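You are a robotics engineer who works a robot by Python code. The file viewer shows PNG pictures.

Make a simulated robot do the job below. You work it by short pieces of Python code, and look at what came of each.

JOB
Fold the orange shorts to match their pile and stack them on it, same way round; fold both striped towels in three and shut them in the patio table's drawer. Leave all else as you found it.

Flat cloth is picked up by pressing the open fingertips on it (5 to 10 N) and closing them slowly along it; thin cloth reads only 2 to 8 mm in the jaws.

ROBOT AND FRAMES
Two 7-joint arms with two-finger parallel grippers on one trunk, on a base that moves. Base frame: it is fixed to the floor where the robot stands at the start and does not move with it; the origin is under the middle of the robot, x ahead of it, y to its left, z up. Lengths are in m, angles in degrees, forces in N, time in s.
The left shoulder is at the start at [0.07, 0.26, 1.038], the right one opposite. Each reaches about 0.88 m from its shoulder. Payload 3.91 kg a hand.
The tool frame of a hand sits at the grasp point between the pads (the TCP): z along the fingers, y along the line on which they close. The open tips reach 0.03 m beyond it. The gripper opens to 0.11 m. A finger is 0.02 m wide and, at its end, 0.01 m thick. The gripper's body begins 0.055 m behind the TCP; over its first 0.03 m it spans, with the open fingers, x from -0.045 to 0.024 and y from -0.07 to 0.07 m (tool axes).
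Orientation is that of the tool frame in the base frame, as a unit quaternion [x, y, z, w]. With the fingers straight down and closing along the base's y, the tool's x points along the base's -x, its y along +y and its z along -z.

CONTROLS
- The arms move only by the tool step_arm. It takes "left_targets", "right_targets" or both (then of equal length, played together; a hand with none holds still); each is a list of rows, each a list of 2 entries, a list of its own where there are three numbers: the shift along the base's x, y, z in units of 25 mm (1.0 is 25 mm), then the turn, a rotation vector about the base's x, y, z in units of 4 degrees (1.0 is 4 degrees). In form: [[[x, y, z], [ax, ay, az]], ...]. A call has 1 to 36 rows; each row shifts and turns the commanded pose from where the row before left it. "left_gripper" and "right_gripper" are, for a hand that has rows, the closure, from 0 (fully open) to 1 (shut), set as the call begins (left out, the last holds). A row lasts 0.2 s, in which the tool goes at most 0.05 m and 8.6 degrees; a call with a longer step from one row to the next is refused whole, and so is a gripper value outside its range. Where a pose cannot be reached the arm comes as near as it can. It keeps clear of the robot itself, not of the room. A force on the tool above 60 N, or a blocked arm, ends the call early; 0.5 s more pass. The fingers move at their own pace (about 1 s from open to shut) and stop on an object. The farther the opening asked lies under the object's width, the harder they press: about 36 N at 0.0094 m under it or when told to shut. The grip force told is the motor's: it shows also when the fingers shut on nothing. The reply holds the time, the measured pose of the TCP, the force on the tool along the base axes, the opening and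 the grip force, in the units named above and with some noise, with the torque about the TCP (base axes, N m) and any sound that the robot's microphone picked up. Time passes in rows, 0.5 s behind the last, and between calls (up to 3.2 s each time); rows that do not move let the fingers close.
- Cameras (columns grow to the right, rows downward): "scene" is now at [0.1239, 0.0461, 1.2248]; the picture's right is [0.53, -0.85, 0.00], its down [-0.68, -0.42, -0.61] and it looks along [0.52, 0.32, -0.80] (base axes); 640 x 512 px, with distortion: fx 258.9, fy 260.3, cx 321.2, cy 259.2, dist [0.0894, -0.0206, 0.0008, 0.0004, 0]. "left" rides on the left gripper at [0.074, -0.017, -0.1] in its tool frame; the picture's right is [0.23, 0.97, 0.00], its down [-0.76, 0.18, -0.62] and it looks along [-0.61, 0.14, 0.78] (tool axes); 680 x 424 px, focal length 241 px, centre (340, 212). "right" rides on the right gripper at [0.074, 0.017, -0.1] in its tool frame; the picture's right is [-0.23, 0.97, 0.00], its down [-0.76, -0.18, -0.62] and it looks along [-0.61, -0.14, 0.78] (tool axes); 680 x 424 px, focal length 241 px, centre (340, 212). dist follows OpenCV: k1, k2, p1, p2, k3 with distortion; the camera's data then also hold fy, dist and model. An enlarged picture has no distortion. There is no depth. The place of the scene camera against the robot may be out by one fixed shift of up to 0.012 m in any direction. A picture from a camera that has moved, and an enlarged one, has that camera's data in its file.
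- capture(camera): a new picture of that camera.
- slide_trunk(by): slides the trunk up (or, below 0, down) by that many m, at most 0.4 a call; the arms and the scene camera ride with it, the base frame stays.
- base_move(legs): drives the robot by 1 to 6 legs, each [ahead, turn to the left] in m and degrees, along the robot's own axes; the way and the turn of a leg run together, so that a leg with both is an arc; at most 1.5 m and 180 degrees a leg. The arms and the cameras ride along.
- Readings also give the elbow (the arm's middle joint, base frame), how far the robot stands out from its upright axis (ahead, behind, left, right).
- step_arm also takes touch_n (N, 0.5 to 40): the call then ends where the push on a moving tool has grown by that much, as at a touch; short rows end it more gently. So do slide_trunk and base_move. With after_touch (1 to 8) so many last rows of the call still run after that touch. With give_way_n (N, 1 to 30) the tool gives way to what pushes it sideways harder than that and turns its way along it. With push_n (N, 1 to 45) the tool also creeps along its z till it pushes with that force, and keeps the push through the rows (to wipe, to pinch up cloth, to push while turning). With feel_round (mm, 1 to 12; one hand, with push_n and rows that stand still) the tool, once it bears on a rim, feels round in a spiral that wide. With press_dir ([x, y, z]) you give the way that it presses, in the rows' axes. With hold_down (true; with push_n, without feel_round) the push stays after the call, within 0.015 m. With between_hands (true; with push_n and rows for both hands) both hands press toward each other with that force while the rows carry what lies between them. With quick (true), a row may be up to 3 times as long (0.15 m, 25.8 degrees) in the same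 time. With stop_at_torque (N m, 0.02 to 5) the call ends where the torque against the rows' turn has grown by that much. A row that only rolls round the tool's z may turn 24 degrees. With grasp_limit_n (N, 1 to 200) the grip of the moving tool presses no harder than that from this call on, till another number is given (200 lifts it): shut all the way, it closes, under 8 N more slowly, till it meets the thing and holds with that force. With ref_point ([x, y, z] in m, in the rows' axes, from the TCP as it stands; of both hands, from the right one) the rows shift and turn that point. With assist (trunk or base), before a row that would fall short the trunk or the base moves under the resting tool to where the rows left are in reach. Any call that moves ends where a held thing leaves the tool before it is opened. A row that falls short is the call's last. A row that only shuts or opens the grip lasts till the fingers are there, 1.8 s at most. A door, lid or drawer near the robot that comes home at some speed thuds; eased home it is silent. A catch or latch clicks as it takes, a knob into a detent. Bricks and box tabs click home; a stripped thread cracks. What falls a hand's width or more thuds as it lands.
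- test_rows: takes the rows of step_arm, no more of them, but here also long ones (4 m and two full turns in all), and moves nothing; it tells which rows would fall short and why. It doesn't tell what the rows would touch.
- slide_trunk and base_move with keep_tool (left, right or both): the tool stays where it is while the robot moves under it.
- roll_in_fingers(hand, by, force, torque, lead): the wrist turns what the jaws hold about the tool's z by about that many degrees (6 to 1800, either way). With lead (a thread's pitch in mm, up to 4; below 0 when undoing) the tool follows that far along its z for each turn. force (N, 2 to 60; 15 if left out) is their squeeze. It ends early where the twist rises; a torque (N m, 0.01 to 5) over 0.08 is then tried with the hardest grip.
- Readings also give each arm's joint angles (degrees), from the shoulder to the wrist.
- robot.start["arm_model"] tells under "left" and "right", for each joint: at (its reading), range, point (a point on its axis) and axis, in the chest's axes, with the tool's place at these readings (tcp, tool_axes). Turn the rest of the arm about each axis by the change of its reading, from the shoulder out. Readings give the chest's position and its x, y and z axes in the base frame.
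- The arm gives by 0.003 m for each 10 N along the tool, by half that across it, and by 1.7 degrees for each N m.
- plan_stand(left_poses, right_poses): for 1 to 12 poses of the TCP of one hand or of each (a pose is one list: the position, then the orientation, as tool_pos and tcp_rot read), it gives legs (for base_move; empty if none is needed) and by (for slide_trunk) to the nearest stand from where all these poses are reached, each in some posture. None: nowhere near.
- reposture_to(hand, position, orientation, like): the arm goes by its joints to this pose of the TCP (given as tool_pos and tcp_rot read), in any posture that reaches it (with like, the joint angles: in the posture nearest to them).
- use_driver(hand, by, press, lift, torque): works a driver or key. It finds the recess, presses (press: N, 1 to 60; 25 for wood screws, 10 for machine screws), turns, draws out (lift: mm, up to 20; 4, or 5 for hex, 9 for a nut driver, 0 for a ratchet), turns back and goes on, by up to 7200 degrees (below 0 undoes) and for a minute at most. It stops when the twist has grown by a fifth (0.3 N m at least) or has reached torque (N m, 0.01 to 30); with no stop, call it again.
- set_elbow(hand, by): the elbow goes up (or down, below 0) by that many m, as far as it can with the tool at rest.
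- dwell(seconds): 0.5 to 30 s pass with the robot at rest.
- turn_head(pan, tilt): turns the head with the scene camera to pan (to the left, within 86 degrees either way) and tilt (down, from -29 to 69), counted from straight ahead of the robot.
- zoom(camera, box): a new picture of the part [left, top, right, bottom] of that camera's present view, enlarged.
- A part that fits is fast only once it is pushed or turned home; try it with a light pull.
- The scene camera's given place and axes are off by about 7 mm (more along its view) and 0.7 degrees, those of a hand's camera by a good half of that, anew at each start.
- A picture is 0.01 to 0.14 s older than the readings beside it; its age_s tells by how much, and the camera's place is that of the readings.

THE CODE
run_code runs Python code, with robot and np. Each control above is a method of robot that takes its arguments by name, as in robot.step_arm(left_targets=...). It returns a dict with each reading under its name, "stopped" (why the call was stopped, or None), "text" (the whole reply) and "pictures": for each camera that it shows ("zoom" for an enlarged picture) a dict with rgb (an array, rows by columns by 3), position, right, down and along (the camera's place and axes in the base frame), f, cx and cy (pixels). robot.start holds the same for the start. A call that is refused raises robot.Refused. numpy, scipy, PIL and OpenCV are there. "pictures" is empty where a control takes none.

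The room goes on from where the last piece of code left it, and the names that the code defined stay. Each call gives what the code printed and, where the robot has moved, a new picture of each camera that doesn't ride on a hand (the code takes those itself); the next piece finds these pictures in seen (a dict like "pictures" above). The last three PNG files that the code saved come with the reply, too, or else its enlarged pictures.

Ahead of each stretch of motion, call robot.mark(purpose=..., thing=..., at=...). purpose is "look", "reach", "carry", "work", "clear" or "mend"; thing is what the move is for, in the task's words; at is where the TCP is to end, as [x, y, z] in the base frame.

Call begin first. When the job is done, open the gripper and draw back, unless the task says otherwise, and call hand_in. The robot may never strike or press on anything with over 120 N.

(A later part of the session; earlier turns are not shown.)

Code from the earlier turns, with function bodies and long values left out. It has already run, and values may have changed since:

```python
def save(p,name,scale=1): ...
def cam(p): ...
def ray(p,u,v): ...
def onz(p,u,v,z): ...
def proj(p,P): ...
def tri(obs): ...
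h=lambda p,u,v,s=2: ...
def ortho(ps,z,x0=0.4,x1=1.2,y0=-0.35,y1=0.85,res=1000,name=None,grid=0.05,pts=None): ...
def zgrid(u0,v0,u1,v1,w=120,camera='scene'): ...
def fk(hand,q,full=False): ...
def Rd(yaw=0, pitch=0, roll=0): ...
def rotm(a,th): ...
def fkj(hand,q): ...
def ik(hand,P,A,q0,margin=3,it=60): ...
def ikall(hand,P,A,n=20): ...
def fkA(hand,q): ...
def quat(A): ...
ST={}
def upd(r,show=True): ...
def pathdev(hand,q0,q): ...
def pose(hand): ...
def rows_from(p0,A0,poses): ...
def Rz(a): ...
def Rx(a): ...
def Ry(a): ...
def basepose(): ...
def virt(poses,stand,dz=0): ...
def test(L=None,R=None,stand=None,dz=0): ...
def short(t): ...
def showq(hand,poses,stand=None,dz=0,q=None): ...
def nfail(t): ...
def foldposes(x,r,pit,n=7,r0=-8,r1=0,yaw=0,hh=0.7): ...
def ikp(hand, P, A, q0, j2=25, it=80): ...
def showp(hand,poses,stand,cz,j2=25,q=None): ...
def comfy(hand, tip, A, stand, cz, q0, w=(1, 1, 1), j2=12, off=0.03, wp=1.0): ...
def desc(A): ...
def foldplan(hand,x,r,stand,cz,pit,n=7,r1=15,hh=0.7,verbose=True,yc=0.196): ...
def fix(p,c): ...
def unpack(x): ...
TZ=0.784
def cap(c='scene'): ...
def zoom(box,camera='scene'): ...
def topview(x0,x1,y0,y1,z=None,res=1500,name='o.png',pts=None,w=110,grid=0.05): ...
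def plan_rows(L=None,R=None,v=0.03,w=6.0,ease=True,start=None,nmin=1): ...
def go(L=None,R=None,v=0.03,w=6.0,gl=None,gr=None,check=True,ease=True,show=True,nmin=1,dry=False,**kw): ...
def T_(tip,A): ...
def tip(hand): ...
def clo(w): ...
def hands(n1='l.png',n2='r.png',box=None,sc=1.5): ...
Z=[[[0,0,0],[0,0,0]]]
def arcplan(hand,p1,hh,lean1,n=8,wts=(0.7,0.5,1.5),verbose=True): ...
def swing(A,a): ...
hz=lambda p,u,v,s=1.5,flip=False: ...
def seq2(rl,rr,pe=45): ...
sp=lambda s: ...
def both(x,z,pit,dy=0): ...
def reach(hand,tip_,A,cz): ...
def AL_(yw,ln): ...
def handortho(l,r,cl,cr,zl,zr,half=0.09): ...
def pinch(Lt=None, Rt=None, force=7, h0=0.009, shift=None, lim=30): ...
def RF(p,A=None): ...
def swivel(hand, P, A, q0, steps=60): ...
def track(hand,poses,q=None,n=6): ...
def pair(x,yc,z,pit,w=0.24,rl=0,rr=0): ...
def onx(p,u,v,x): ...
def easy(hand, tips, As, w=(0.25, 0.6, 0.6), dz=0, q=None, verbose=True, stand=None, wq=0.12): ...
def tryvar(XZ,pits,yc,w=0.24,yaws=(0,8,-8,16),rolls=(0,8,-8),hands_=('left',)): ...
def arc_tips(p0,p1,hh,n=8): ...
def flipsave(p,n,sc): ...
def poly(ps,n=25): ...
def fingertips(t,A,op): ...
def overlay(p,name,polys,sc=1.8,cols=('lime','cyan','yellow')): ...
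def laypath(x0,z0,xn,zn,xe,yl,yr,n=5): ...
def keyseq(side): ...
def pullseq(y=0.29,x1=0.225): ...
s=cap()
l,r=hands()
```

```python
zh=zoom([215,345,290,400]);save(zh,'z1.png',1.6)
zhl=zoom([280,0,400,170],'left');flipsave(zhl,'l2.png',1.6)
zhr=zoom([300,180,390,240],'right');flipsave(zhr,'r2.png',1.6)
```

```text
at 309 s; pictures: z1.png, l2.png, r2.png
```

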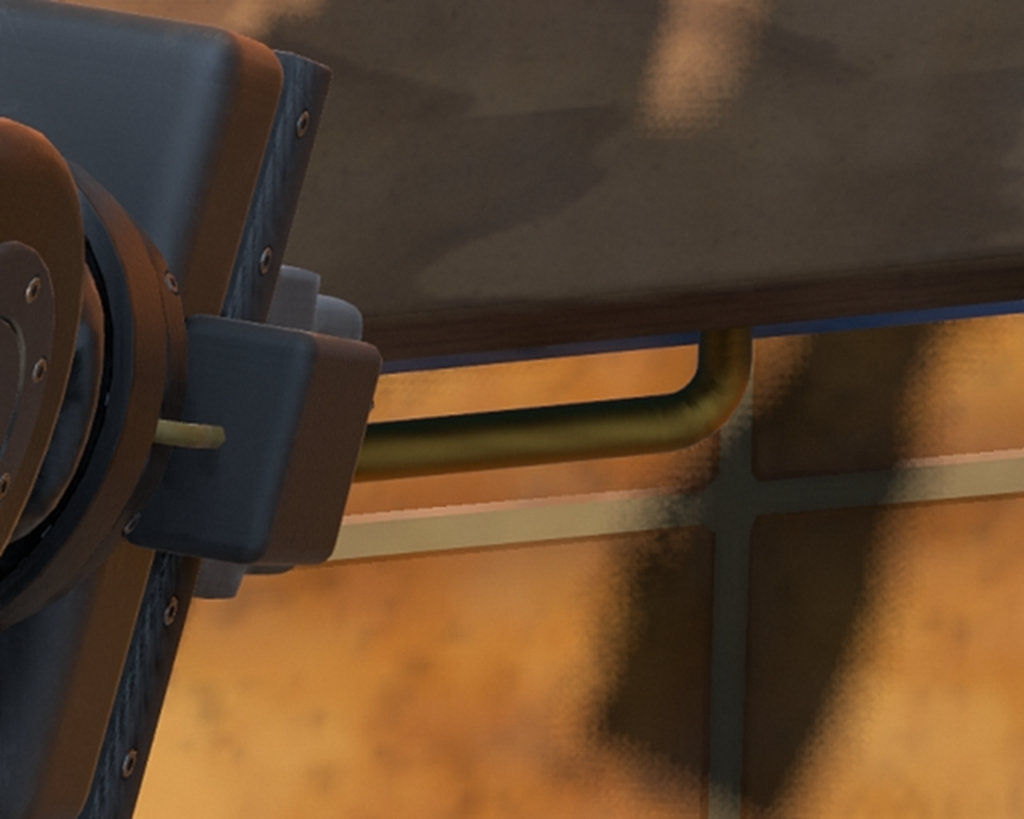

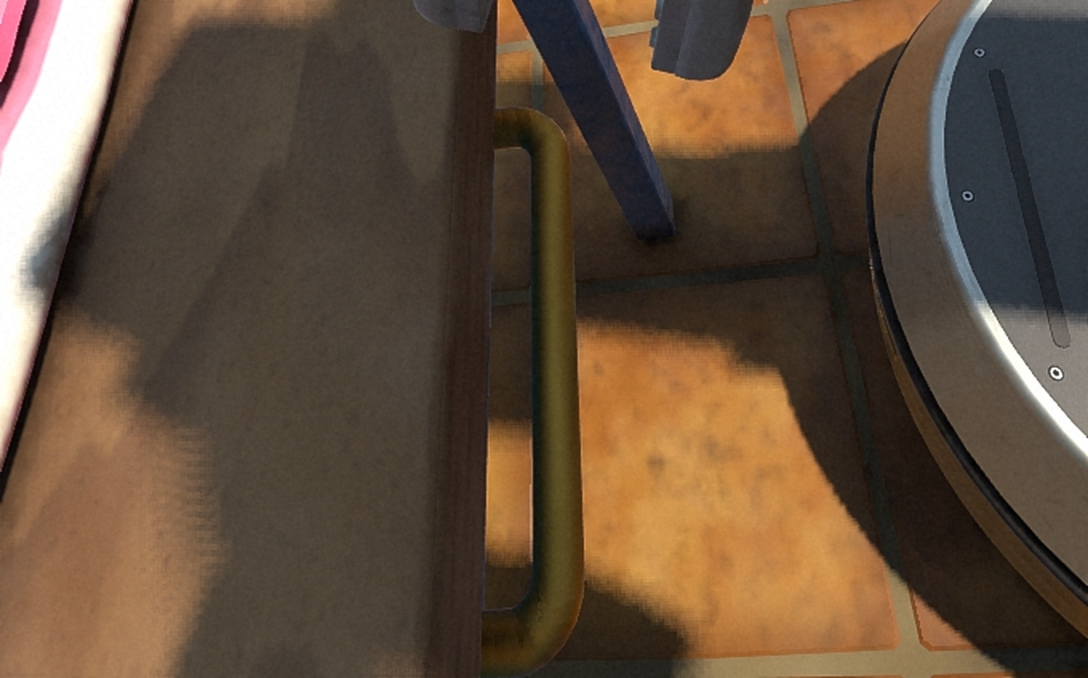

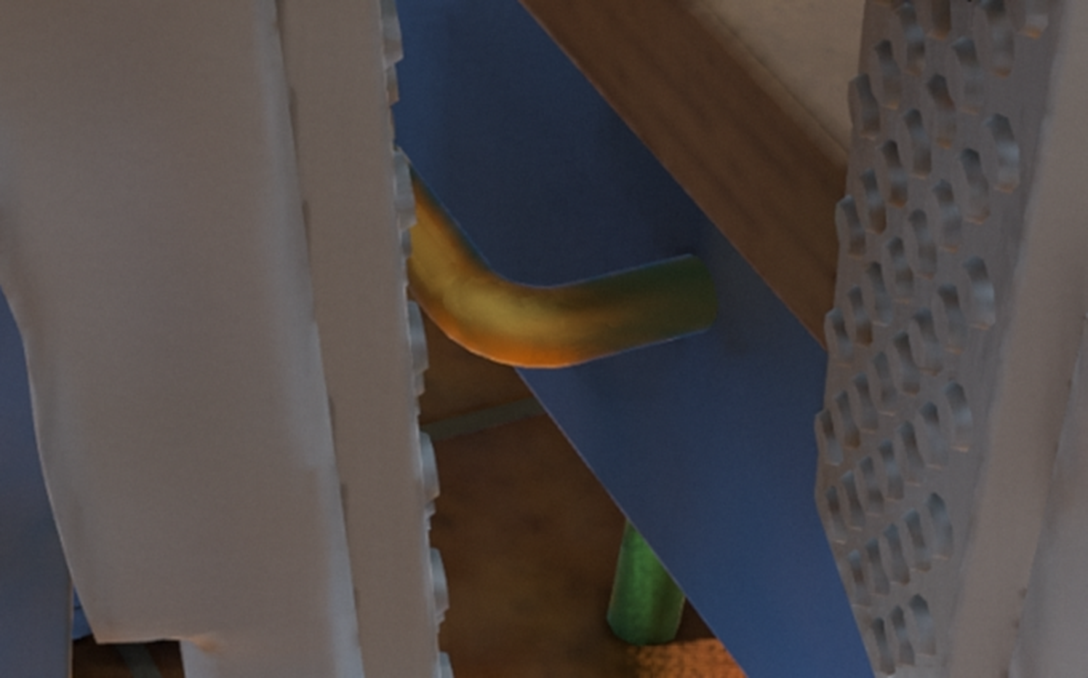

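```python
C,e=tri([h(zh,712,406,1.6),hz(zhl,542,134,1.6,True),hz(zhr,500,318,1.6,True)]);print('bend',C,e)
print(tri([hz(zhl,542,134,1.6,True),hz(zhr,500,318,1.6,True)]))
zb=C[2]
print('bar',[onz(*hz(zhl,u,v,1.6,True),zb).round(4) for u,v in((551,200),(555,400),(558,570),(500,640),(510,127))])
print('bar scene',[onz(*h(zh,u,v,1.6),zb).round(4) for u,v in((400,449),(650,425),(725,345))])
print('dia',onz(*hz(zhl,532,400,1.6,True),zb)-onz(*hz(zhl,579,400,1.6,True),zb))
print('foot',onz(*hz(zhr,697,293,1.6,True),zb))
xf=onz(*hz(zhr,697,293,1.6,True),zb)[0]
print('front bottom',onx(*hz(zhr,520,372,1.6,True),xf),onx(*hz(zhr,745,675,1.6,True),xf),'corner',onx(*hz(r,640,513,1.5,True),xf))
print('table edge top',onz(*hz(zhl,447,300,1.6,True),TZ),onz(*h(zh,600,300,1.6),TZ),onz(*hz(zhr,745,65,1.6,True),TZ))
print('table edge low',onx(*hz(zhr,680,185,1.6,True),0.49),onx(*hz(zhl,491,300,1.6,True),0.49))
```

```text
bend [0.4907 0.213  0.7063] [0.0022, 0.0027, 0.002]
(array([0.4906, 0.2146, 0.7065]), [0.002, 0.002])
bar [array([0.4864, 0.2352, 0.7063]), array([0.4866, 0.2848, 0.7063]), array([0.4868, 0.318 , 0.7063]), array([0.5   , 0.3294, 0.7063]), array([0.4985, 0.2116, 0.7063])]
bar scene [array([0.489 , 0.2779, 0.7063]), array([0.4884, 0.2242, 0.7063]), array([0.5039, 0.2083, 0.7063])]
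dia [ 0.0119 -0.0009  0.    ]
foot [0.5241 0.2099 0.7063]
front bottom [0.5241 0.2543 0.6545] [0.5241 0.179  0.653 ] corner [ 0.5241 -0.0053  0.6512]
table edge top [0.4876 0.2849 0.784 ] [0.4892 0.2221 0.784 ] [0.4901 0.1661 0.784 ]
table edge low [0.49   0.1741 0.7607] [0.49   0.2741 0.7489]
at 309 s; pictures: none, as the robot has not moved
```

```python
BAR=np.array([0.4875,0.282,0.706]);AH=Rd(-90,62,0);fH=AH[:,2]
tH=BAR+0.016*fH
L=easy('left',[[0.425,0.272,0.80],[0.42,0.278,0.755]],[Rd(-90,28),Rd(-90,48)],verbose=False)+[T_(tH-0.065*fH,AH),T_(tH-0.04*fH,AH)]
R=easy('right',[[0.46,-0.02,0.86],[0.55,-0.085,0.86],[0.615,-0.122,0.855]],[Rd(90,8),Rd(90,6),Rd(90,6)],verbose=False,w=(0.6,0.6,0.6))+[T_([0.632,-0.125,0.85],Rd(90,6))]
robot.mark(purpose='reach',thing="patio table's drawer",at=(tH-0.03*fH).round(3).tolist())
go(L,R,v=0.025,w=6,gl=clo(0.032),gr=clo(0.06))
zhl2=zoom([200,60,480,235],'left');overlay(zhl2,'l2.png',[fingertips(tip('left'),pose('left')[1],0.032),fingertips(tH,AH,0.032),[[BAR-[0,0.06,0],BAR+[0,0.04,0]]]],1.6)
r=cap('right');flipsave(r,'r.png',1.5)
```

```text
t=312.9 stop=None
 L [0.4391, 0.2812, 0.7319] F=[-2.5, 1.1, 0.8] op=0.032 gf=0.1 q=[-7, 23, -73, 84, 68, -20, -59]
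 R [0.629, -0.1255, 0.8802] F=[-0.4, -0.1, -0.4] op=0.0601 gf=0.1 q=[83, 16, -120, 80, -54, -7, 58]
  left joints allow a turn about the tool's z of: [120.0, -260.0] | right joints allow a turn about the tool's z of: [130.0, -240.0] | stops so far: 3
at 313 s; pictures: scene, l2.png, r.png
```

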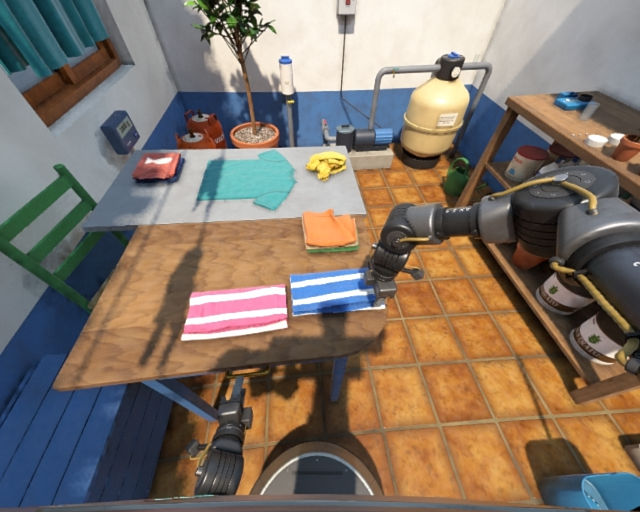

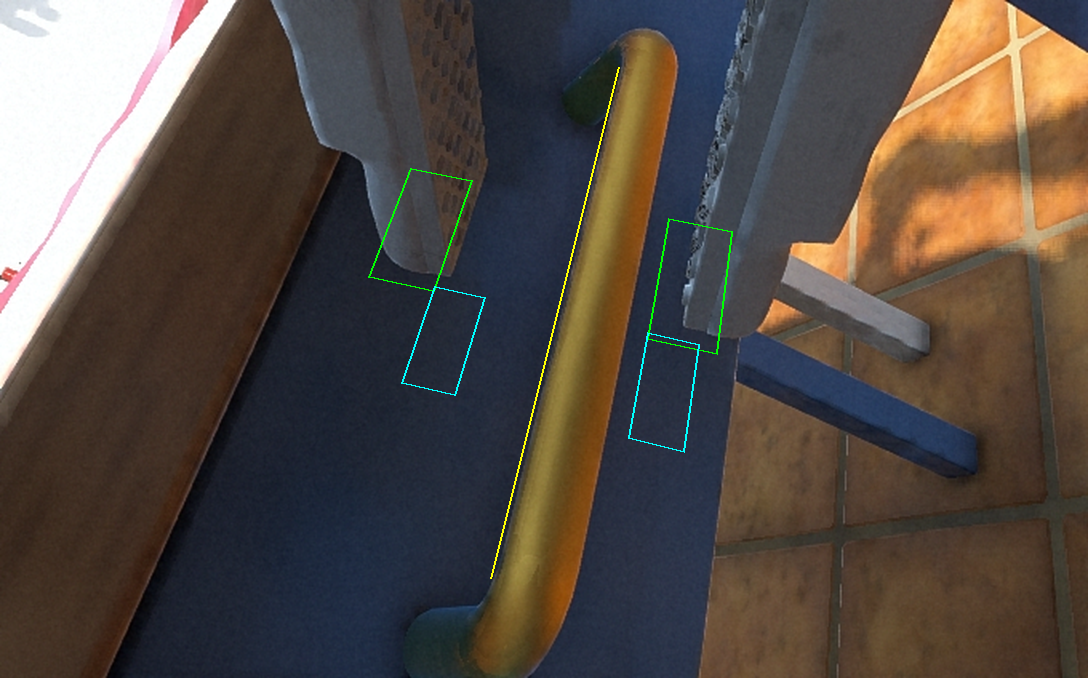

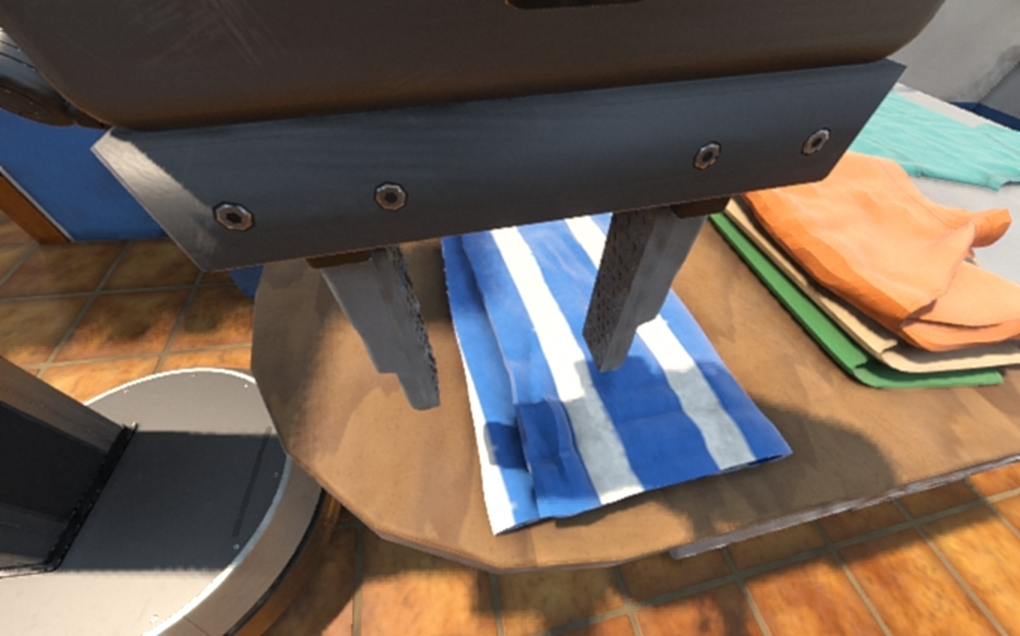

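```python
nH=np.array([0.469,0,0.883]);tH=BAR+0.016*fH-0.003*nH
go([T_(tH,AH)],None,v=0.012,show=False)
print(ST['left_force'])
upd(robot.step_arm(left_targets=Z*3,left_gripper=1,grasp_limit_n=40))
F0=np.array(ST['left_force'])
if 0.006<ST['left_opening']<0.016:
    robot.mark(purpose='work',thing="patio table's drawer",at=[0.225,0.282,0.72])
    go([T_(tH-[0.05,0,0],AH)],None,v=0.01)
l=cap('left');flipsave(l,'l.png',1.5)
```

```text
[-2.2, 0.9, 0.9]
t=315.6 stop=None
 L [0.4742, 0.2824, 0.7102] F=[-1.7, 1.5, 4.6] op=0.0117 gf=35.7 q=[-4, 21, -71, 76, 62, -19, -53]
 R [0.6287, -0.1255, 0.8804] F=[-0.4, 0.0, -0.4] op=0.0601 gf=0.1 q=[83, 16, -120, 80, -54, -7, 58]
  left joints allow a turn about the tool's z of: [140.0, -260.0] | stops so far: 3
t=317.4 stop=None
 L [0.4286, 0.2829, 0.7101] F=[6.4, 2.9, 3.1] op=0.0117 gf=36.1 q=[-8, 21, -72, 78, 67, -16, -55]
 R [0.6294, -0.1254, 0.8801] F=[-0.3, 0.0, -0.4] op=0.0601 gf=0.1 q=[83, 16, -120, 80, -54, -7, 58]
  left joints allow a turn about the tool's z of: [130.0, -260.0] | stops so far: 3
at 317 s; pictures: scene, l.png
```

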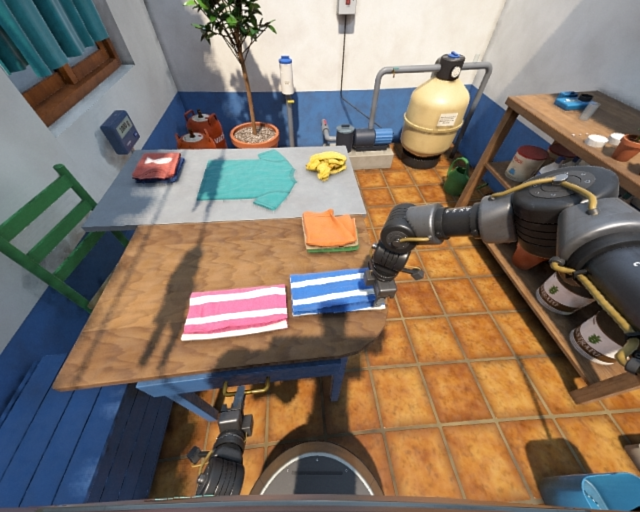

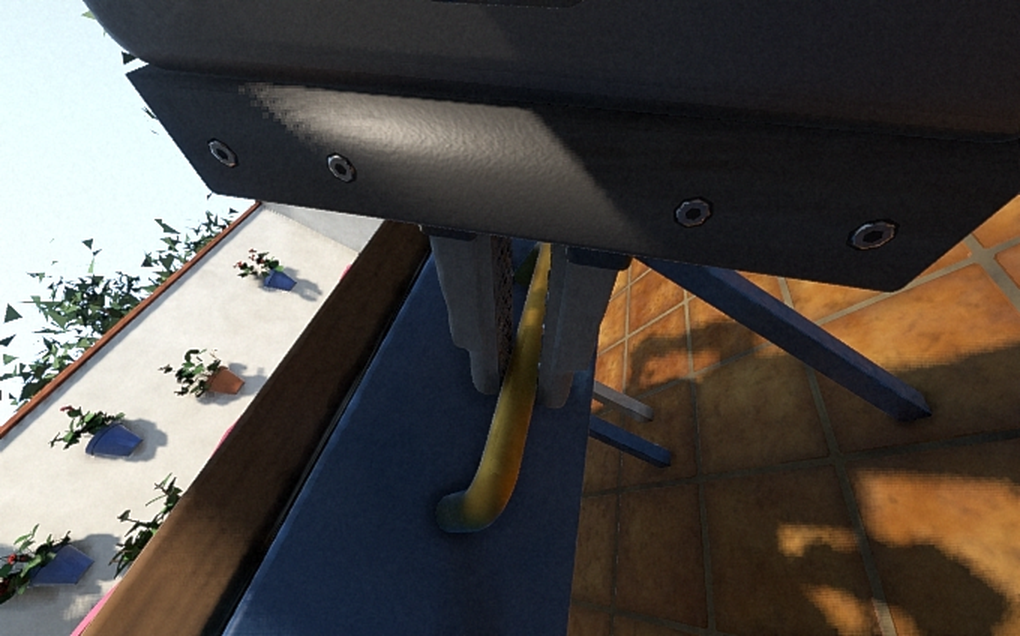

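```python
B0=BAR-0.003*nH+[0,0.0005,0.0008]
def barpose(x,p): A=Rd(-90,p,0);return T_(np.array([x,B0[1],B0[2]])+0.016*A[:,2],A)
L=[barpose(x,p) for x,p in((0.39,52),(0.34,39),(0.295,27))]
go(L,None,v=0.014,w=4)
s=cap();save(s,'s.png',1.8);l=cap('left');flipsave(l,'l.png',1.5)
```

```text
t=320.3 stop=None
 L [0.2883, 0.284, 0.7209] F=[7.3, 7.0, 18.0] op=0.0119 gf=36.1 q=[-17, 28, -74, 105, 65, -48, -68]
 R [0.629, -0.1251, 0.8794] F=[-0.4, 0.1, -0.3] op=0.0601 gf=0.0 q=[82, 16, -120, 80, -54, -7, 58]
  left joints allow a turn about the tool's z of: [120.0, -270.0] | stops so far: 3
at 320 s; pictures: scene, s.png, l.png
```

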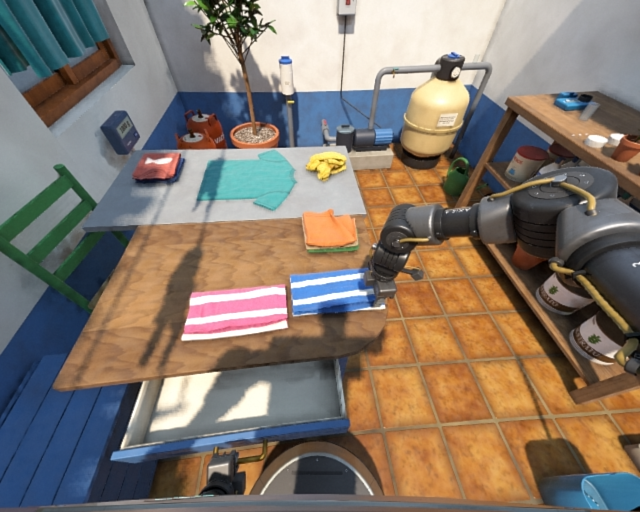

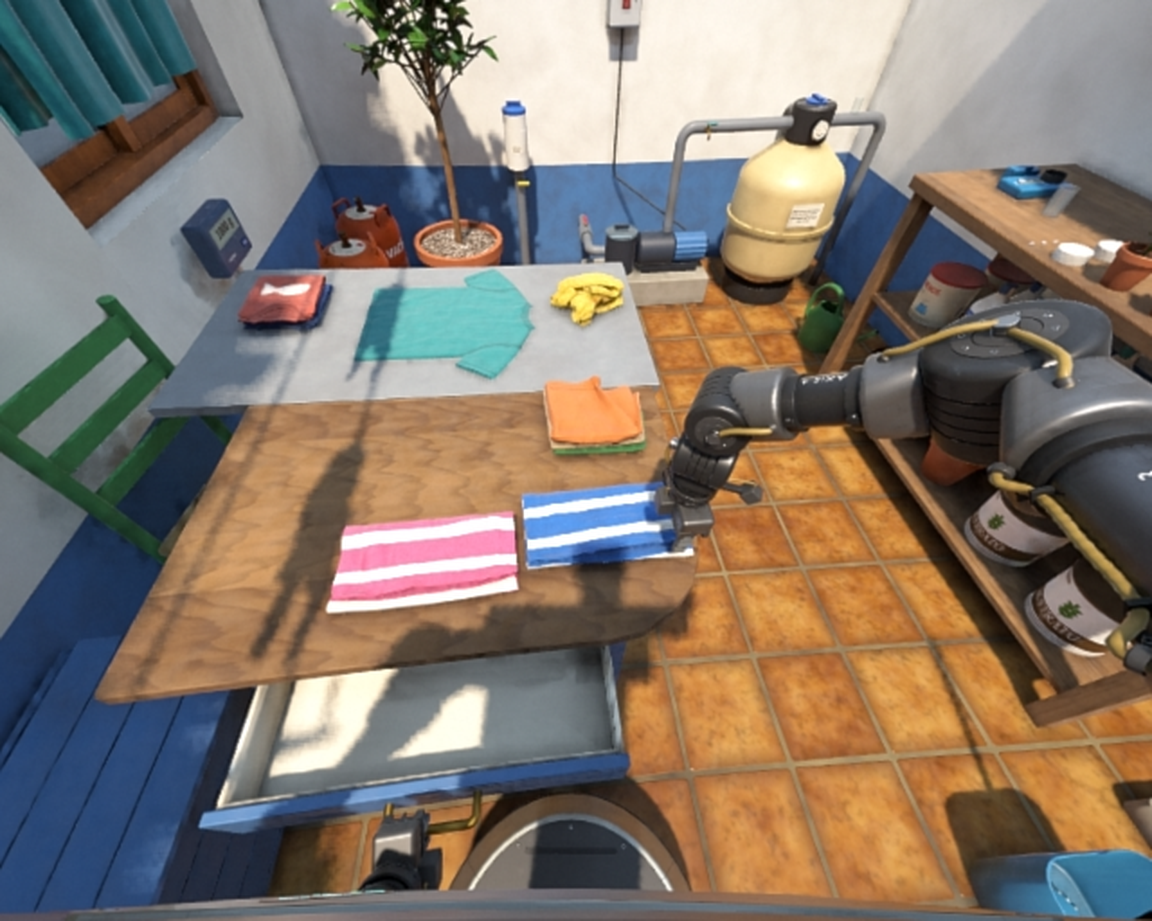

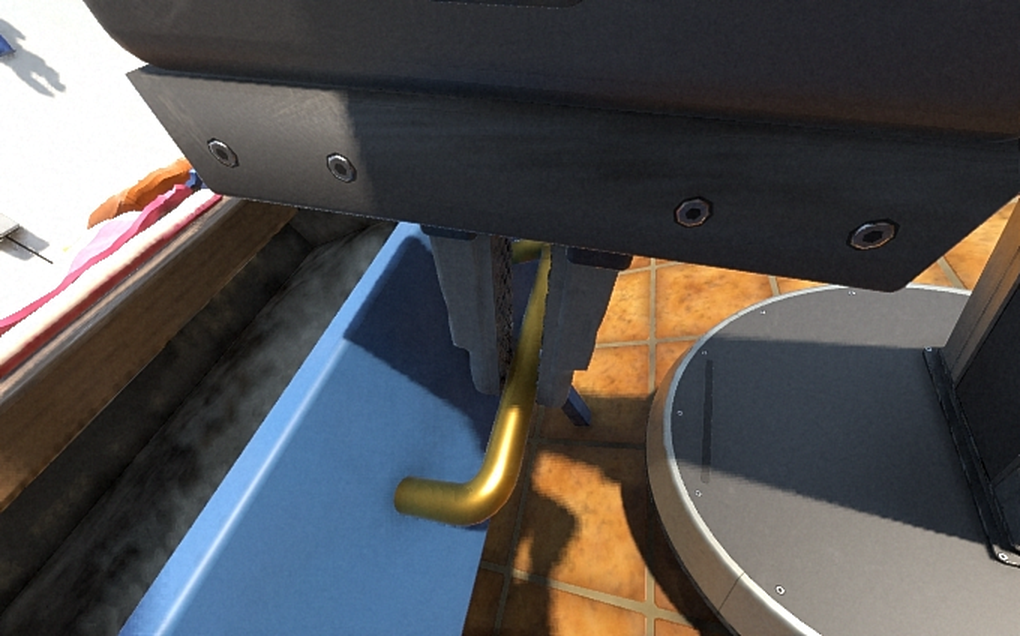

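```python
B0=B0+[0,0.0015,0.0045]
L=[barpose(x,p) for x,p in((0.275,22),(0.245,14),(0.212,7))]
t=go(L,None,v=0.01,w=4,dry=True)
if 'every row' in t:
    go(L,None,v=0.008,w=4,touch_n=15,ease=False)
    print(ST['left_elbow'])
s=cap();save(s,'s.png',1.8);l=cap('left');flipsave(l,'l.png',1.5)
```

```text
10 rows: every row is in reach
t=323.8 stop=None
 L [0.2106, 0.285, 0.7215] F=[7.4, 7.3, 18.8] op=0.0117 gf=35.8 q=[-20, 32, -70, 112, 46, -68, -54]
 R [0.6291, -0.1252, 0.8798] F=[-0.4, 0.0, -0.2] op=0.0601 gf=0.1 q=[82, 16, -120, 80, -54, -7, 58]
  left joints allow a turn about the tool's z of: [270.0, -170.0] | stops so far: 3
[0.103, 0.543, 1.019]
at 324 s; pictures: scene, s.png, l.png
```

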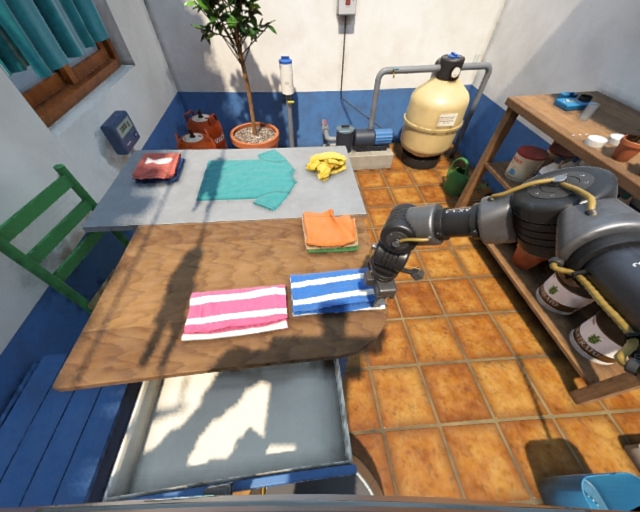

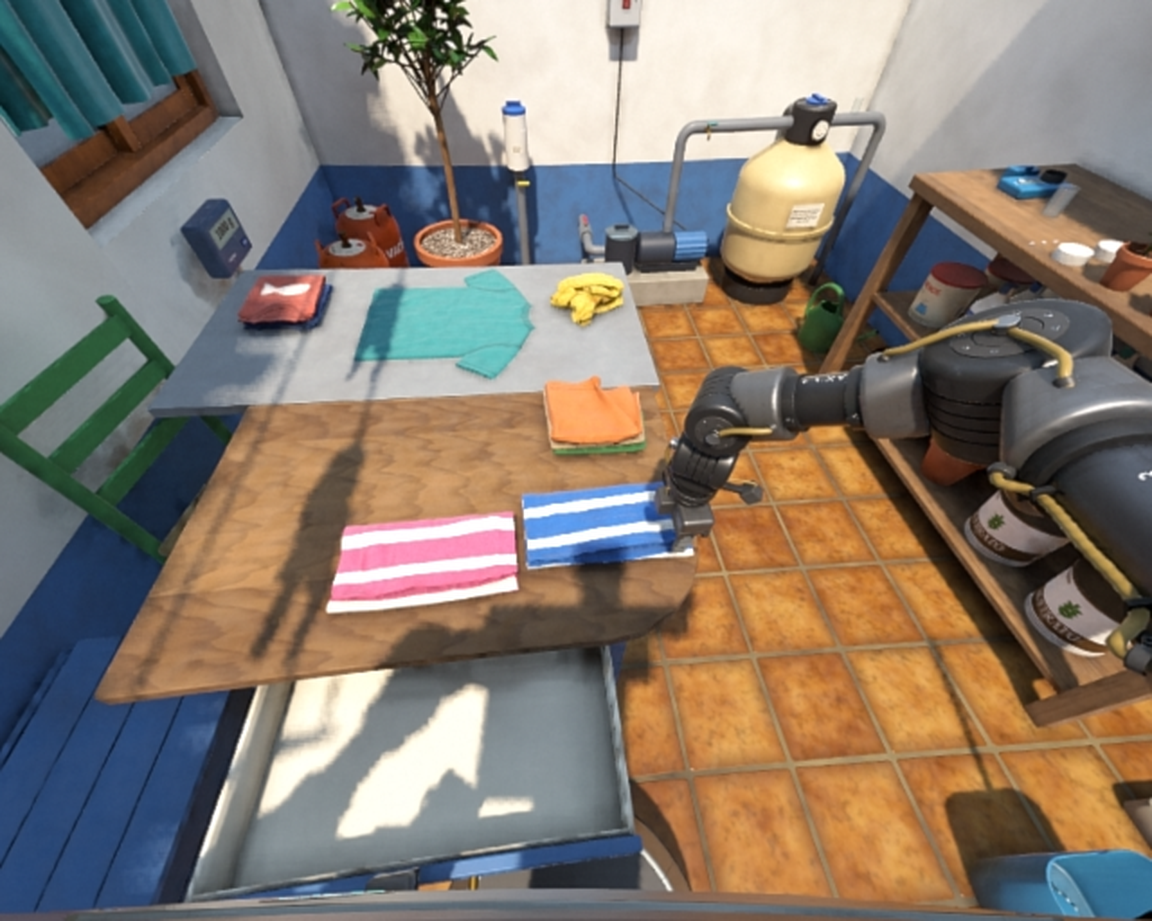

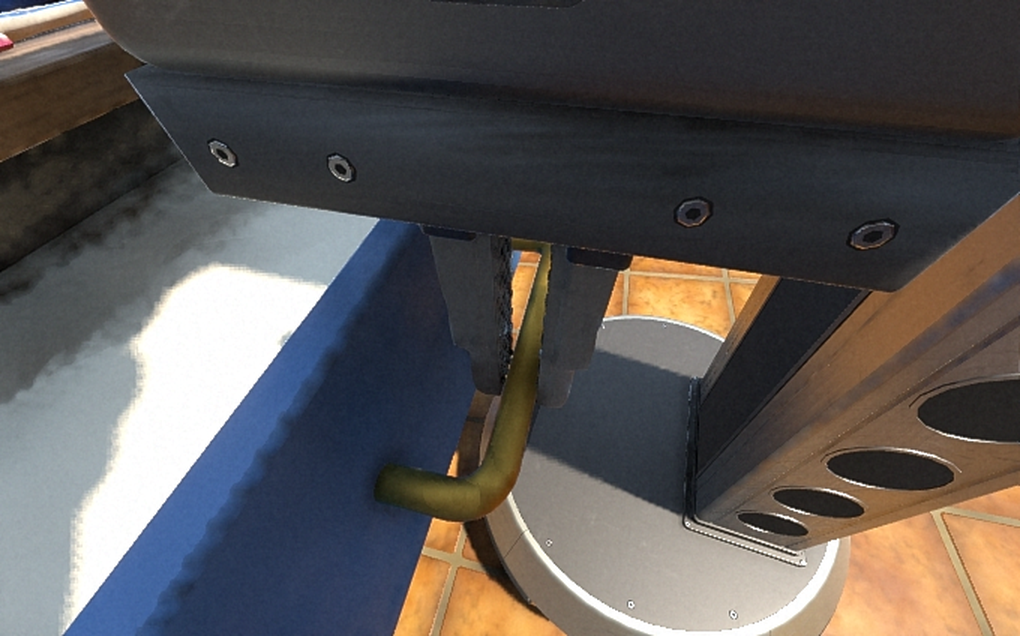

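```python
zd=zoom([95,372,235,500]);save(zd,'z1.png',1.6)
zd2=zoom([290,350,400,490]);save(zd2,'z2.png',1.6)
topview(0.55,0.85,-0.22,0.2,res=2500,z=TZ+0.012,grid=0.02);
```

```text
at 324 s; pictures: z1.png, z2.png, o.png
```

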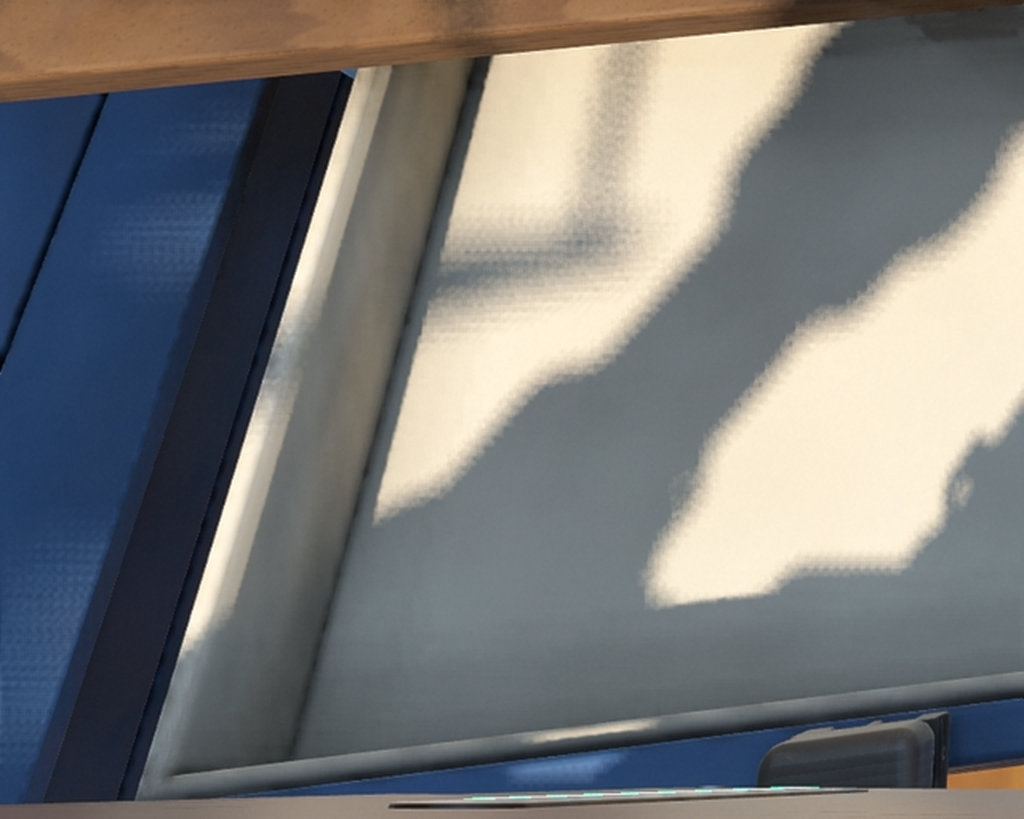

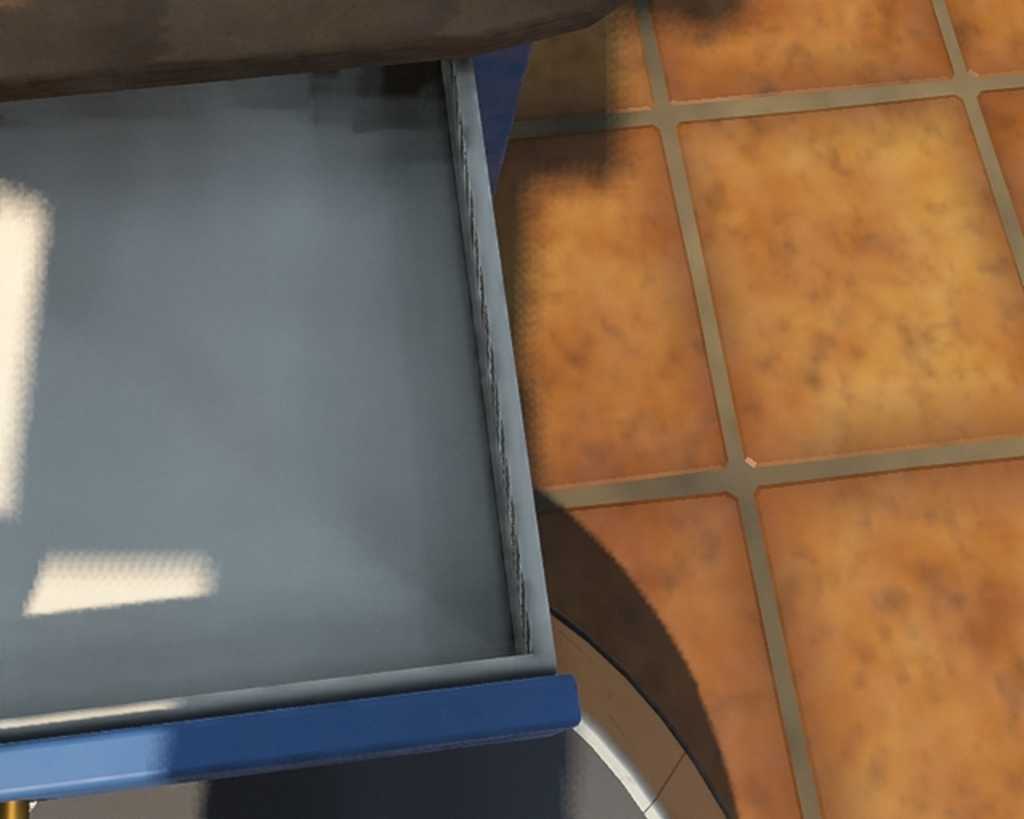

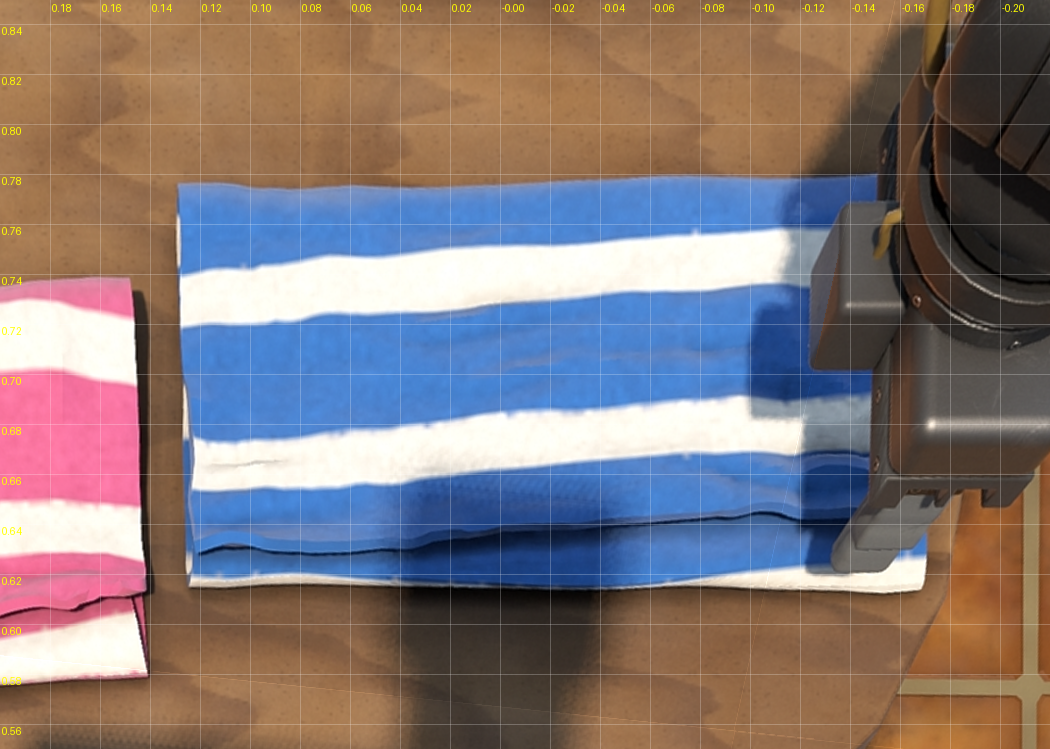

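```python
def ony(p,u,v,y): o,d=ray(p,u,v);return o+d*(y-o[1])/d[1]
for zt in(0.735,0.745):
    a=onz(*h(zd,225,590,1.6),zt);b=onz(*h(zd,372,68,1.6),zt);o_=onz(*h(zd,195,600,1.6),zt);print(zt,'left inner top',a.round(3),b.round(3),'outer',o_.round(3),'floor',ony(*h(zd,335,580,1.6),a[1]).round(3),ony(*h(zd,470,70,1.6),b[1]).round(3))
    print('  right inner top',onz(*h(zd2,532,653,1.6),zt).round(3),onz(*h(zd2,455,62,1.6),zt).round(3),'front inner',onz(*h(zd,172,775,1.6),zt).round(3))
print('front panel top',onz(*h(zd2,572,675,1.6),0.758).round(3),onz(*h(zd2,578,722,1.6),0.758).round(3))
```

```text
0.735 left inner top [0.321 0.534 0.735] [0.5   0.536 0.735] outer [0.319 0.544 0.735] floor [0.329 0.534 0.661] [0.522 0.536 0.655]
  right inner top [0.266 0.007 0.735] [0.494 0.005 0.735] front inner [0.27  0.534 0.735]
0.745 left inner top [0.32  0.529 0.745] [0.497 0.53  0.745] outer [0.318 0.538 0.745] floor [0.328 0.529 0.672] [0.518 0.53  0.666]
  right inner top [0.265 0.008 0.745] [0.491 0.006 0.745] front inner [0.27  0.529 0.745]
front panel top [ 0.256 -0.004  0.758] [ 0.242 -0.004  0.758]
at 324 s; pictures: none, as the robot has not moved
```

```python
t0=tip('left');A0=pose('left')[1];print(t0,desc(A0))
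pBL=np.array([0.632,0.088,TZ]);pBR=np.array([0.638,-0.128,TZ])
for roll in(0,-10,-20):
    ABL=Rd(-90,3,roll)
    L=[T_(t0+[-0.004,0,0.045],A0),T_(t0+[0.0,0,0.095],A0)]+easy('left',[[0.30,0.27,0.83],[0.42,0.21,0.86],[0.54,0.14,0.865]],[Rd(-90,6),Rd(-90,10,roll/3),Rd(-90,10,roll/2)],verbose=False)+[T_(pBL+[0,0,0.055],ABL),T_(pBL-[0,0,0.003],ABL)]
    print(roll,short(test(L,None)));print([ (q.round(0).tolist(),el.round(2).tolist()) for q,e,el in track('left',L)[-4:]])
```

```text
[0.2139 0.285  0.6917] lean x   6 y   0 yaw  -90 ytilt   6
0 left : row 6, 7 (row 6: the arm would meet the robot's body; short by 0.012 m and 4.0 degrees; another posture of the arm reaches the last pose)
[([-28.0, -2.0, -41.0, 131.0, 65.0, -47.0, -126.0], [0.03, 0.34, 0.99]), ([-9.0, -9.0, -36.0, 115.0, 61.0, -55.0, -123.0], [0.15, 0.28, 0.97]), ([34.0, -12.0, -44.0, 62.0, 78.0, -103.0, -118.0], [0.4, 0.23, 1.05]), ([29.0, -20.0, -23.0, 55.0, 63.0, -82.0, -116.0], [0.37, 0.19, 1.04])]
-10 left : row 6, 7 (row 6: the arm would meet the robot's body; short by 0.041 m and 11.0 degrees; another posture of the arm reaches the last pose)
[([-27.0, 1.0, -41.0, 132.0, 64.0, -52.0, -121.0], [0.04, 0.36, 0.99]), ([-7.0, -9.0, -34.0, 116.0, 63.0, -63.0, -123.0], [0.16, 0.28, 0.97]), ([29.0, -14.0, -29.0, 69.0, 76.0, -99.0, -126.0], [0.38, 0.23, 1.03]), ([26.0, -23.0, -8.0, 62.0, 60.0, -80.0, -127.0], [0.35, 0.18, 1.04])]
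-20 every row is in reach
[([-26.0, 3.0, -41.0, 132.0, 62.0, -54.0, -115.0], [0.04, 0.37, 0.99]), ([-5.0, -10.0, -33.0, 116.0, 67.0, -71.0, -124.0], [0.18, 0.28, 0.97]), ([24.0, -18.0, -13.0, 76.0, 65.0, -96.0, -129.0], [0.35, 0.21, 1.02]), ([21.0, -23.0, 3.0, 71.0, 36.0, -84.0, -115.0], [0.32, 0.19, 1.02])]
at 324 s; pictures: scene
```

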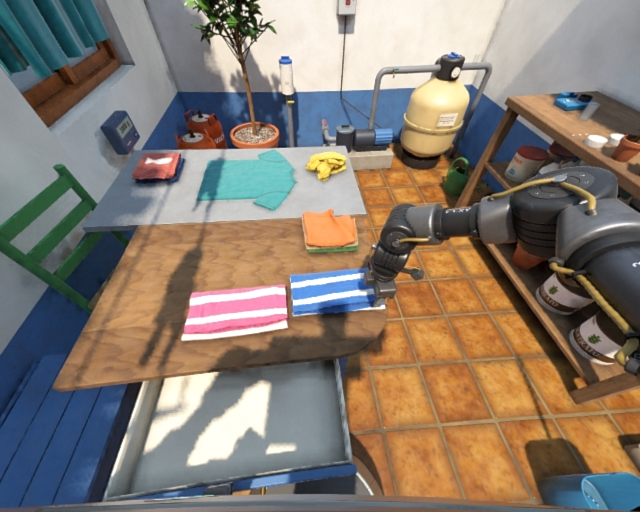

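```python
def carry(side,yb,yd,x0,roll0,yaw):
    T=[[x0+0.012,yb,0.83],[x0+0.04,yb,0.90],[x0+0.05,yb,0.965],[0.60,yb+0.4*(yd-yb),0.975],[0.51,yb+0.8*(yd-yb),0.97],[0.465,yd,0.93],[0.46,yd,0.84],[0.40,yd,0.765],[0.335,yd,0.70]]
    P=[8,18,25,25,22,18,15,12,5];RL=[roll0,roll0*0.8,roll0*0.5,0,0,0,0,0,0]
    return T,[Rd(yaw,p,r_) for p,r_ in zip(P,RL)]
for roll,mid in((-12,0),(-16,0),(-20,0),(-12,-15),(-16,-20)):
    ABL=Rd(-90,3,roll)
    L=[T_(t0+[-0.004,0,0.045],A0),T_(t0+[0.0,0,0.095],A0),T_([0.30,0.28,0.83],Rd(-90,3,mid/2)),T_([0.42,0.24,0.865],Rd(-90,8,mid)),T_([0.54,0.16,0.87],Rd(-90,10,(mid+roll)/2)),T_(pBL+[0,0,0.055],Rd(-90,6,roll)),T_(pBL-[0,0,0.003],ABL)]
    rows=plan_rows(L,None,0.03,6,True)
    print(roll,mid,len(rows['left_targets']),short(robot.test_rows(**rows)['text']));print([ (q.round(0).tolist(),el.round(2).tolist()) for q,e,el in track('left',L)[-3:]])
```

```text
-12 0 26 left : row 22, 23, 25, 26 (row 22: the arm would meet the robot's body; short by 0.02 m and 1.0 degrees; another posture of the arm reaches the last pose)
[([2.0, -23.0, -10.0, 109.0, 84.0, -76.0, -172.0], [0.22, 0.2, 0.99]), ([27.0, -16.0, -26.0, 72.0, 79.0, -95.0, -132.0], [0.36, 0.22, 1.03]), ([25.0, -23.0, -6.0, 64.0, 57.0, -81.0, -126.0], [0.34, 0.19, 1.04])]
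-16 0 26 left : row 21, 22, 23, 25, 26 (row 21: the arm would meet the robot's body; short by 0.007 m and 0.0 degrees; another posture of the arm reaches the last pose)
[([3.0, -23.0, -9.0, 109.0, 84.0, -78.0, -172.0], [0.22, 0.2, 0.99]), ([26.0, -18.0, -18.0, 74.0, 79.0, -93.0, -137.0], [0.36, 0.21, 1.03]), ([23.0, -23.0, -2.0, 67.0, 49.0, -82.0, -123.0], [0.34, 0.19, 1.03])]
-20 0 26 left : row 21, 22, 23, 24, 25, 26 (row 21: the arm would meet the robot's body; short by 0.01 m and 1.0 degrees; another posture of the arm reaches the last pose)
[([3.0, -23.0, -8.0, 109.0, 84.0, -80.0, -172.0], [0.22, 0.2, 0.99]), ([25.0, -21.0, -11.0, 75.0, 77.0, -92.0, -142.0], [0.35, 0.2, 1.03]), ([21.0, -23.0, 3.0, 71.0, 36.0, -84.0, -115.0], [0.32, 0.19, 1.02])]
-12 -15 26 left : row 22, 23, 24, 25, 26 (row 22: the arm would meet the robot's body; short by 0.01 m and 0.0 degrees; another posture of the arm reaches the last pose)
[([1.0, -11.0, -9.0, 114.0, -3.0, -104.0, -71.0], [0.22, 0.27, 0.97]), ([18.0, -14.0, -12.0, 84.0, -2.0, -95.0, -66.0], [0.32, 0.24, 1.0]), ([20.0, -14.0, -9.0, 72.0, -3.0, -87.0, -68.0], [0.33, 0.24, 1.0])]
-16 -20 26 left : row 22, 23, 24, 25, 26 (row 22: the arm would meet the robot's body; short by 0.02 m and 1.0 degrees; another posture of the arm reaches the last pose)
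[([0.0, -16.0, -3.0, 115.0, 1.0, -103.0, -81.0], [0.21, 0.25, 0.97]), ([17.0, -16.0, -7.0, 85.0, 2.0, -94.0, -74.0], [0.31, 0.23, 1.0]), ([18.0, -17.0, -3.0, 74.0, 1.0, -87.0, -77.0], [0.32, 0.23, 1.0])]
at 324 s; pictures: scene
```

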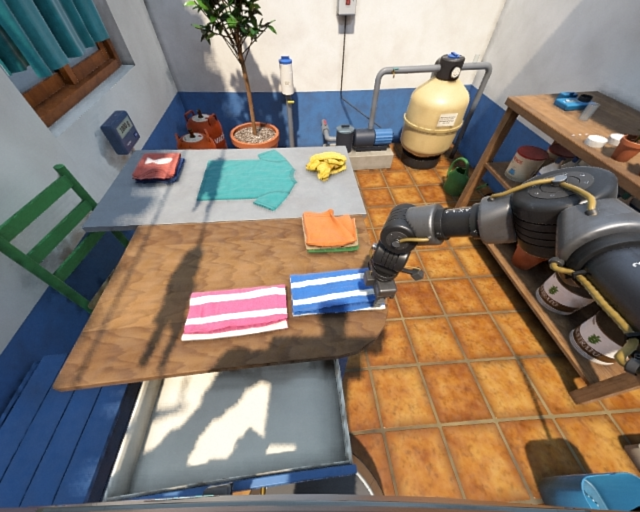

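```python
c,hd=basepose();rng=np.random.default_rng(0)
def postures(hand,P,A,n=60):
    out=[]
    for k in range(n):
        q0=np.array([30,0,-30,60,0,-70,-60.])+rng.uniform(-1,1,7)*[30,20,80,20,80,40,100]
        q,e=ik(hand,Rz(-hd)@(P-c),Rz(-hd)@A,q0,margin=3,it=80)
        if e<1e-3: out.append(q)
    return sorted(out,key=lambda q:-q[1])
for roll in(0,-10,-20):
    P,A=T_(pBL,Rd(-90,3,roll));o=postures('left',P,A);print(roll,len(o))
    for q in o[::max(1,len(o)//7)]: print('  ',q.round(0),(Rz(hd)@fkj('left',q)[3][3]+c).round(2))
```

```text
0 59
   [ 47.  -2. -51.  48. -76. -57.  31.] [0.47 0.29 1.1 ]
   [ 35.  -7. -23.  55. -64. -83.   3.] [0.42 0.27 1.05]
   [ 29.  -8. -19.  62. -45. -89. -18.] [0.39 0.27 1.03]
   [ 25.  -9. -21.  67. -18. -91. -42.] [0.37 0.26 1.01]
   [ 24. -10. -25.  68.   4. -92. -60.] [0.36 0.26 1.01]
   [ 25. -12. -29.  65.  32. -91. -84.] [0.36 0.24 1.02]
   [  27.  -16.  -28.   60.   52.  -88. -103.] [0.36 0.22 1.03]
   [  29.  -20.  -23.   55.   64.  -83. -117.] [0.37 0.19 1.04]
-10 60
   [ 45.   5. -52.  58. -72. -47.  31.] [0.47 0.33 1.08]
   [ 27.  -8. -10.  64. -57. -82. -14.] [0.38 0.28 1.02]
   [ 23. -11.  -8.  69. -35. -87. -37.] [0.35 0.26 1.01]
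   [ 21. -12.  -9.  71. -22. -88. -49.] [0.34 0.25 1.  ]
   [ 20. -13. -11.  72.  -3. -88. -66.] [0.33 0.25 1.  ]
   [ 20. -15. -14.  72.  19. -88. -84.] [0.33 0.23 1.01]
   [  23.  -18.  -15.   68.   43.  -86. -107.] [0.34 0.21 1.02]
   [  24.  -20.  -13.   65.   53.  -84. -117.] [0.34 0.2  1.03]
-20 59
   [ 51.  14. -74.  66. -58. -23.  40.] [0.49 0.38 1.11]
   [ 26.  -6.  -3.  64. -65. -74. -12.] [0.38 0.29 1.01]
   [ 21. -14.   6.  70. -43. -84. -42.] [0.34 0.25 1.  ]
   [ 19. -16.   6.  73. -30. -85. -54.] [0.33 0.24 1.  ]
   [ 18. -18.   5.  74. -15. -86. -68.] [0.32 0.23 1.  ]
   [ 18. -19.   3.  75.   1. -87. -82.] [0.31 0.22 1.01]
   [ 18. -20.   2.  75.  10. -86. -90.] [0.31 0.21 1.01]
   [ 18. -20.   2.  75.  10. -86. -90.] [0.31 0.21 1.01]
at 324 s; pictures: none, as the robot has not moved
```

```python
for turn,roll,mid in((0,0,-15),(0,6,-15),(0,0,-25),(-7,0,-15),(-7,-8,-15)):
    ABL=Rd(-90,3,roll);st=(c[0],c[1],hd+turn)
    L=[T_(t0+[-0.004,0,0.045],A0),T_(t0+[0.0,0,0.095],A0),T_([0.30,0.29,0.83],Rd(-90,3,mid/2)),T_([0.42,0.26,0.865],Rd(-90,10,mid)),T_([0.55,0.18,0.87],Rd(-90,14,roll)),T_(pBL+[0,0,0.055],Rd(-90,8,roll)),T_(pBL-[0,0,0.003],ABL)]
    if turn: L=L[:2]+virt(L[2:],st)
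    rows=plan_rows(L,None,0.03,6,True)
    print(turn,roll,mid,len(rows['left_targets']),short(robot.test_rows(**rows)['text']));print([ (q.round(0).tolist()) for q,e,el in track('left',L)[-3:]])
```

```text
0 0 -15 27 every row is in reach
[[6.0, -1.0, -20.0, 113.0, -19.0, -107.0, -46.0], [23.0, -9.0, -23.0, 80.0, -17.0, -99.0, -42.0], [25.0, -9.0, -22.0, 66.0, -16.0, -91.0, -44.0]]
0 6 -15 27 every row is in reach
[[9.0, 0.0, -24.0, 110.0, -24.0, -111.0, -38.0], [26.0, -8.0, -28.0, 76.0, -21.0, -101.0, -35.0], [29.0, -9.0, -27.0, 62.0, -20.0, -93.0, -36.0]]
0 0 -25 27 left : row 26 (row 26: the arm would meet the robot's body; short by 0.019 m and 1.0 degrees; another posture of the arm reaches the last pose)
[[9.0, 5.0, -31.0, 113.0, 2.0, -107.0, -54.0], [24.0, -8.0, -29.0, 81.0, 3.0, -99.0, -56.0], [25.0, -10.0, -25.0, 67.0, 2.0, -91.0, -59.0]]
-7 0 -15 26 every row is in reach
[[1.0, -1.0, -10.0, 118.0, -22.0, -108.0, -46.0], [19.0, -6.0, -15.0, 88.0, -21.0, -102.0, -40.0], [21.0, -6.0, -15.0, 75.0, -20.0, -94.0, -41.0]]
-7 -8 -15 26 left : row 25, 26 (row 25: the arm would meet the robot's body; short by 0.009 m and 1.0 degrees; another posture of the arm reaches the last pose)
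[[-2.0, -6.0, -4.0, 120.0, -12.0, -103.0, -62.0], [15.0, -8.0, -9.0, 92.0, -11.0, -98.0, -54.0], [17.0, -9.0, -6.0, 79.0, -11.0, -91.0, -56.0]]
at 324 s; pictures: scene
```

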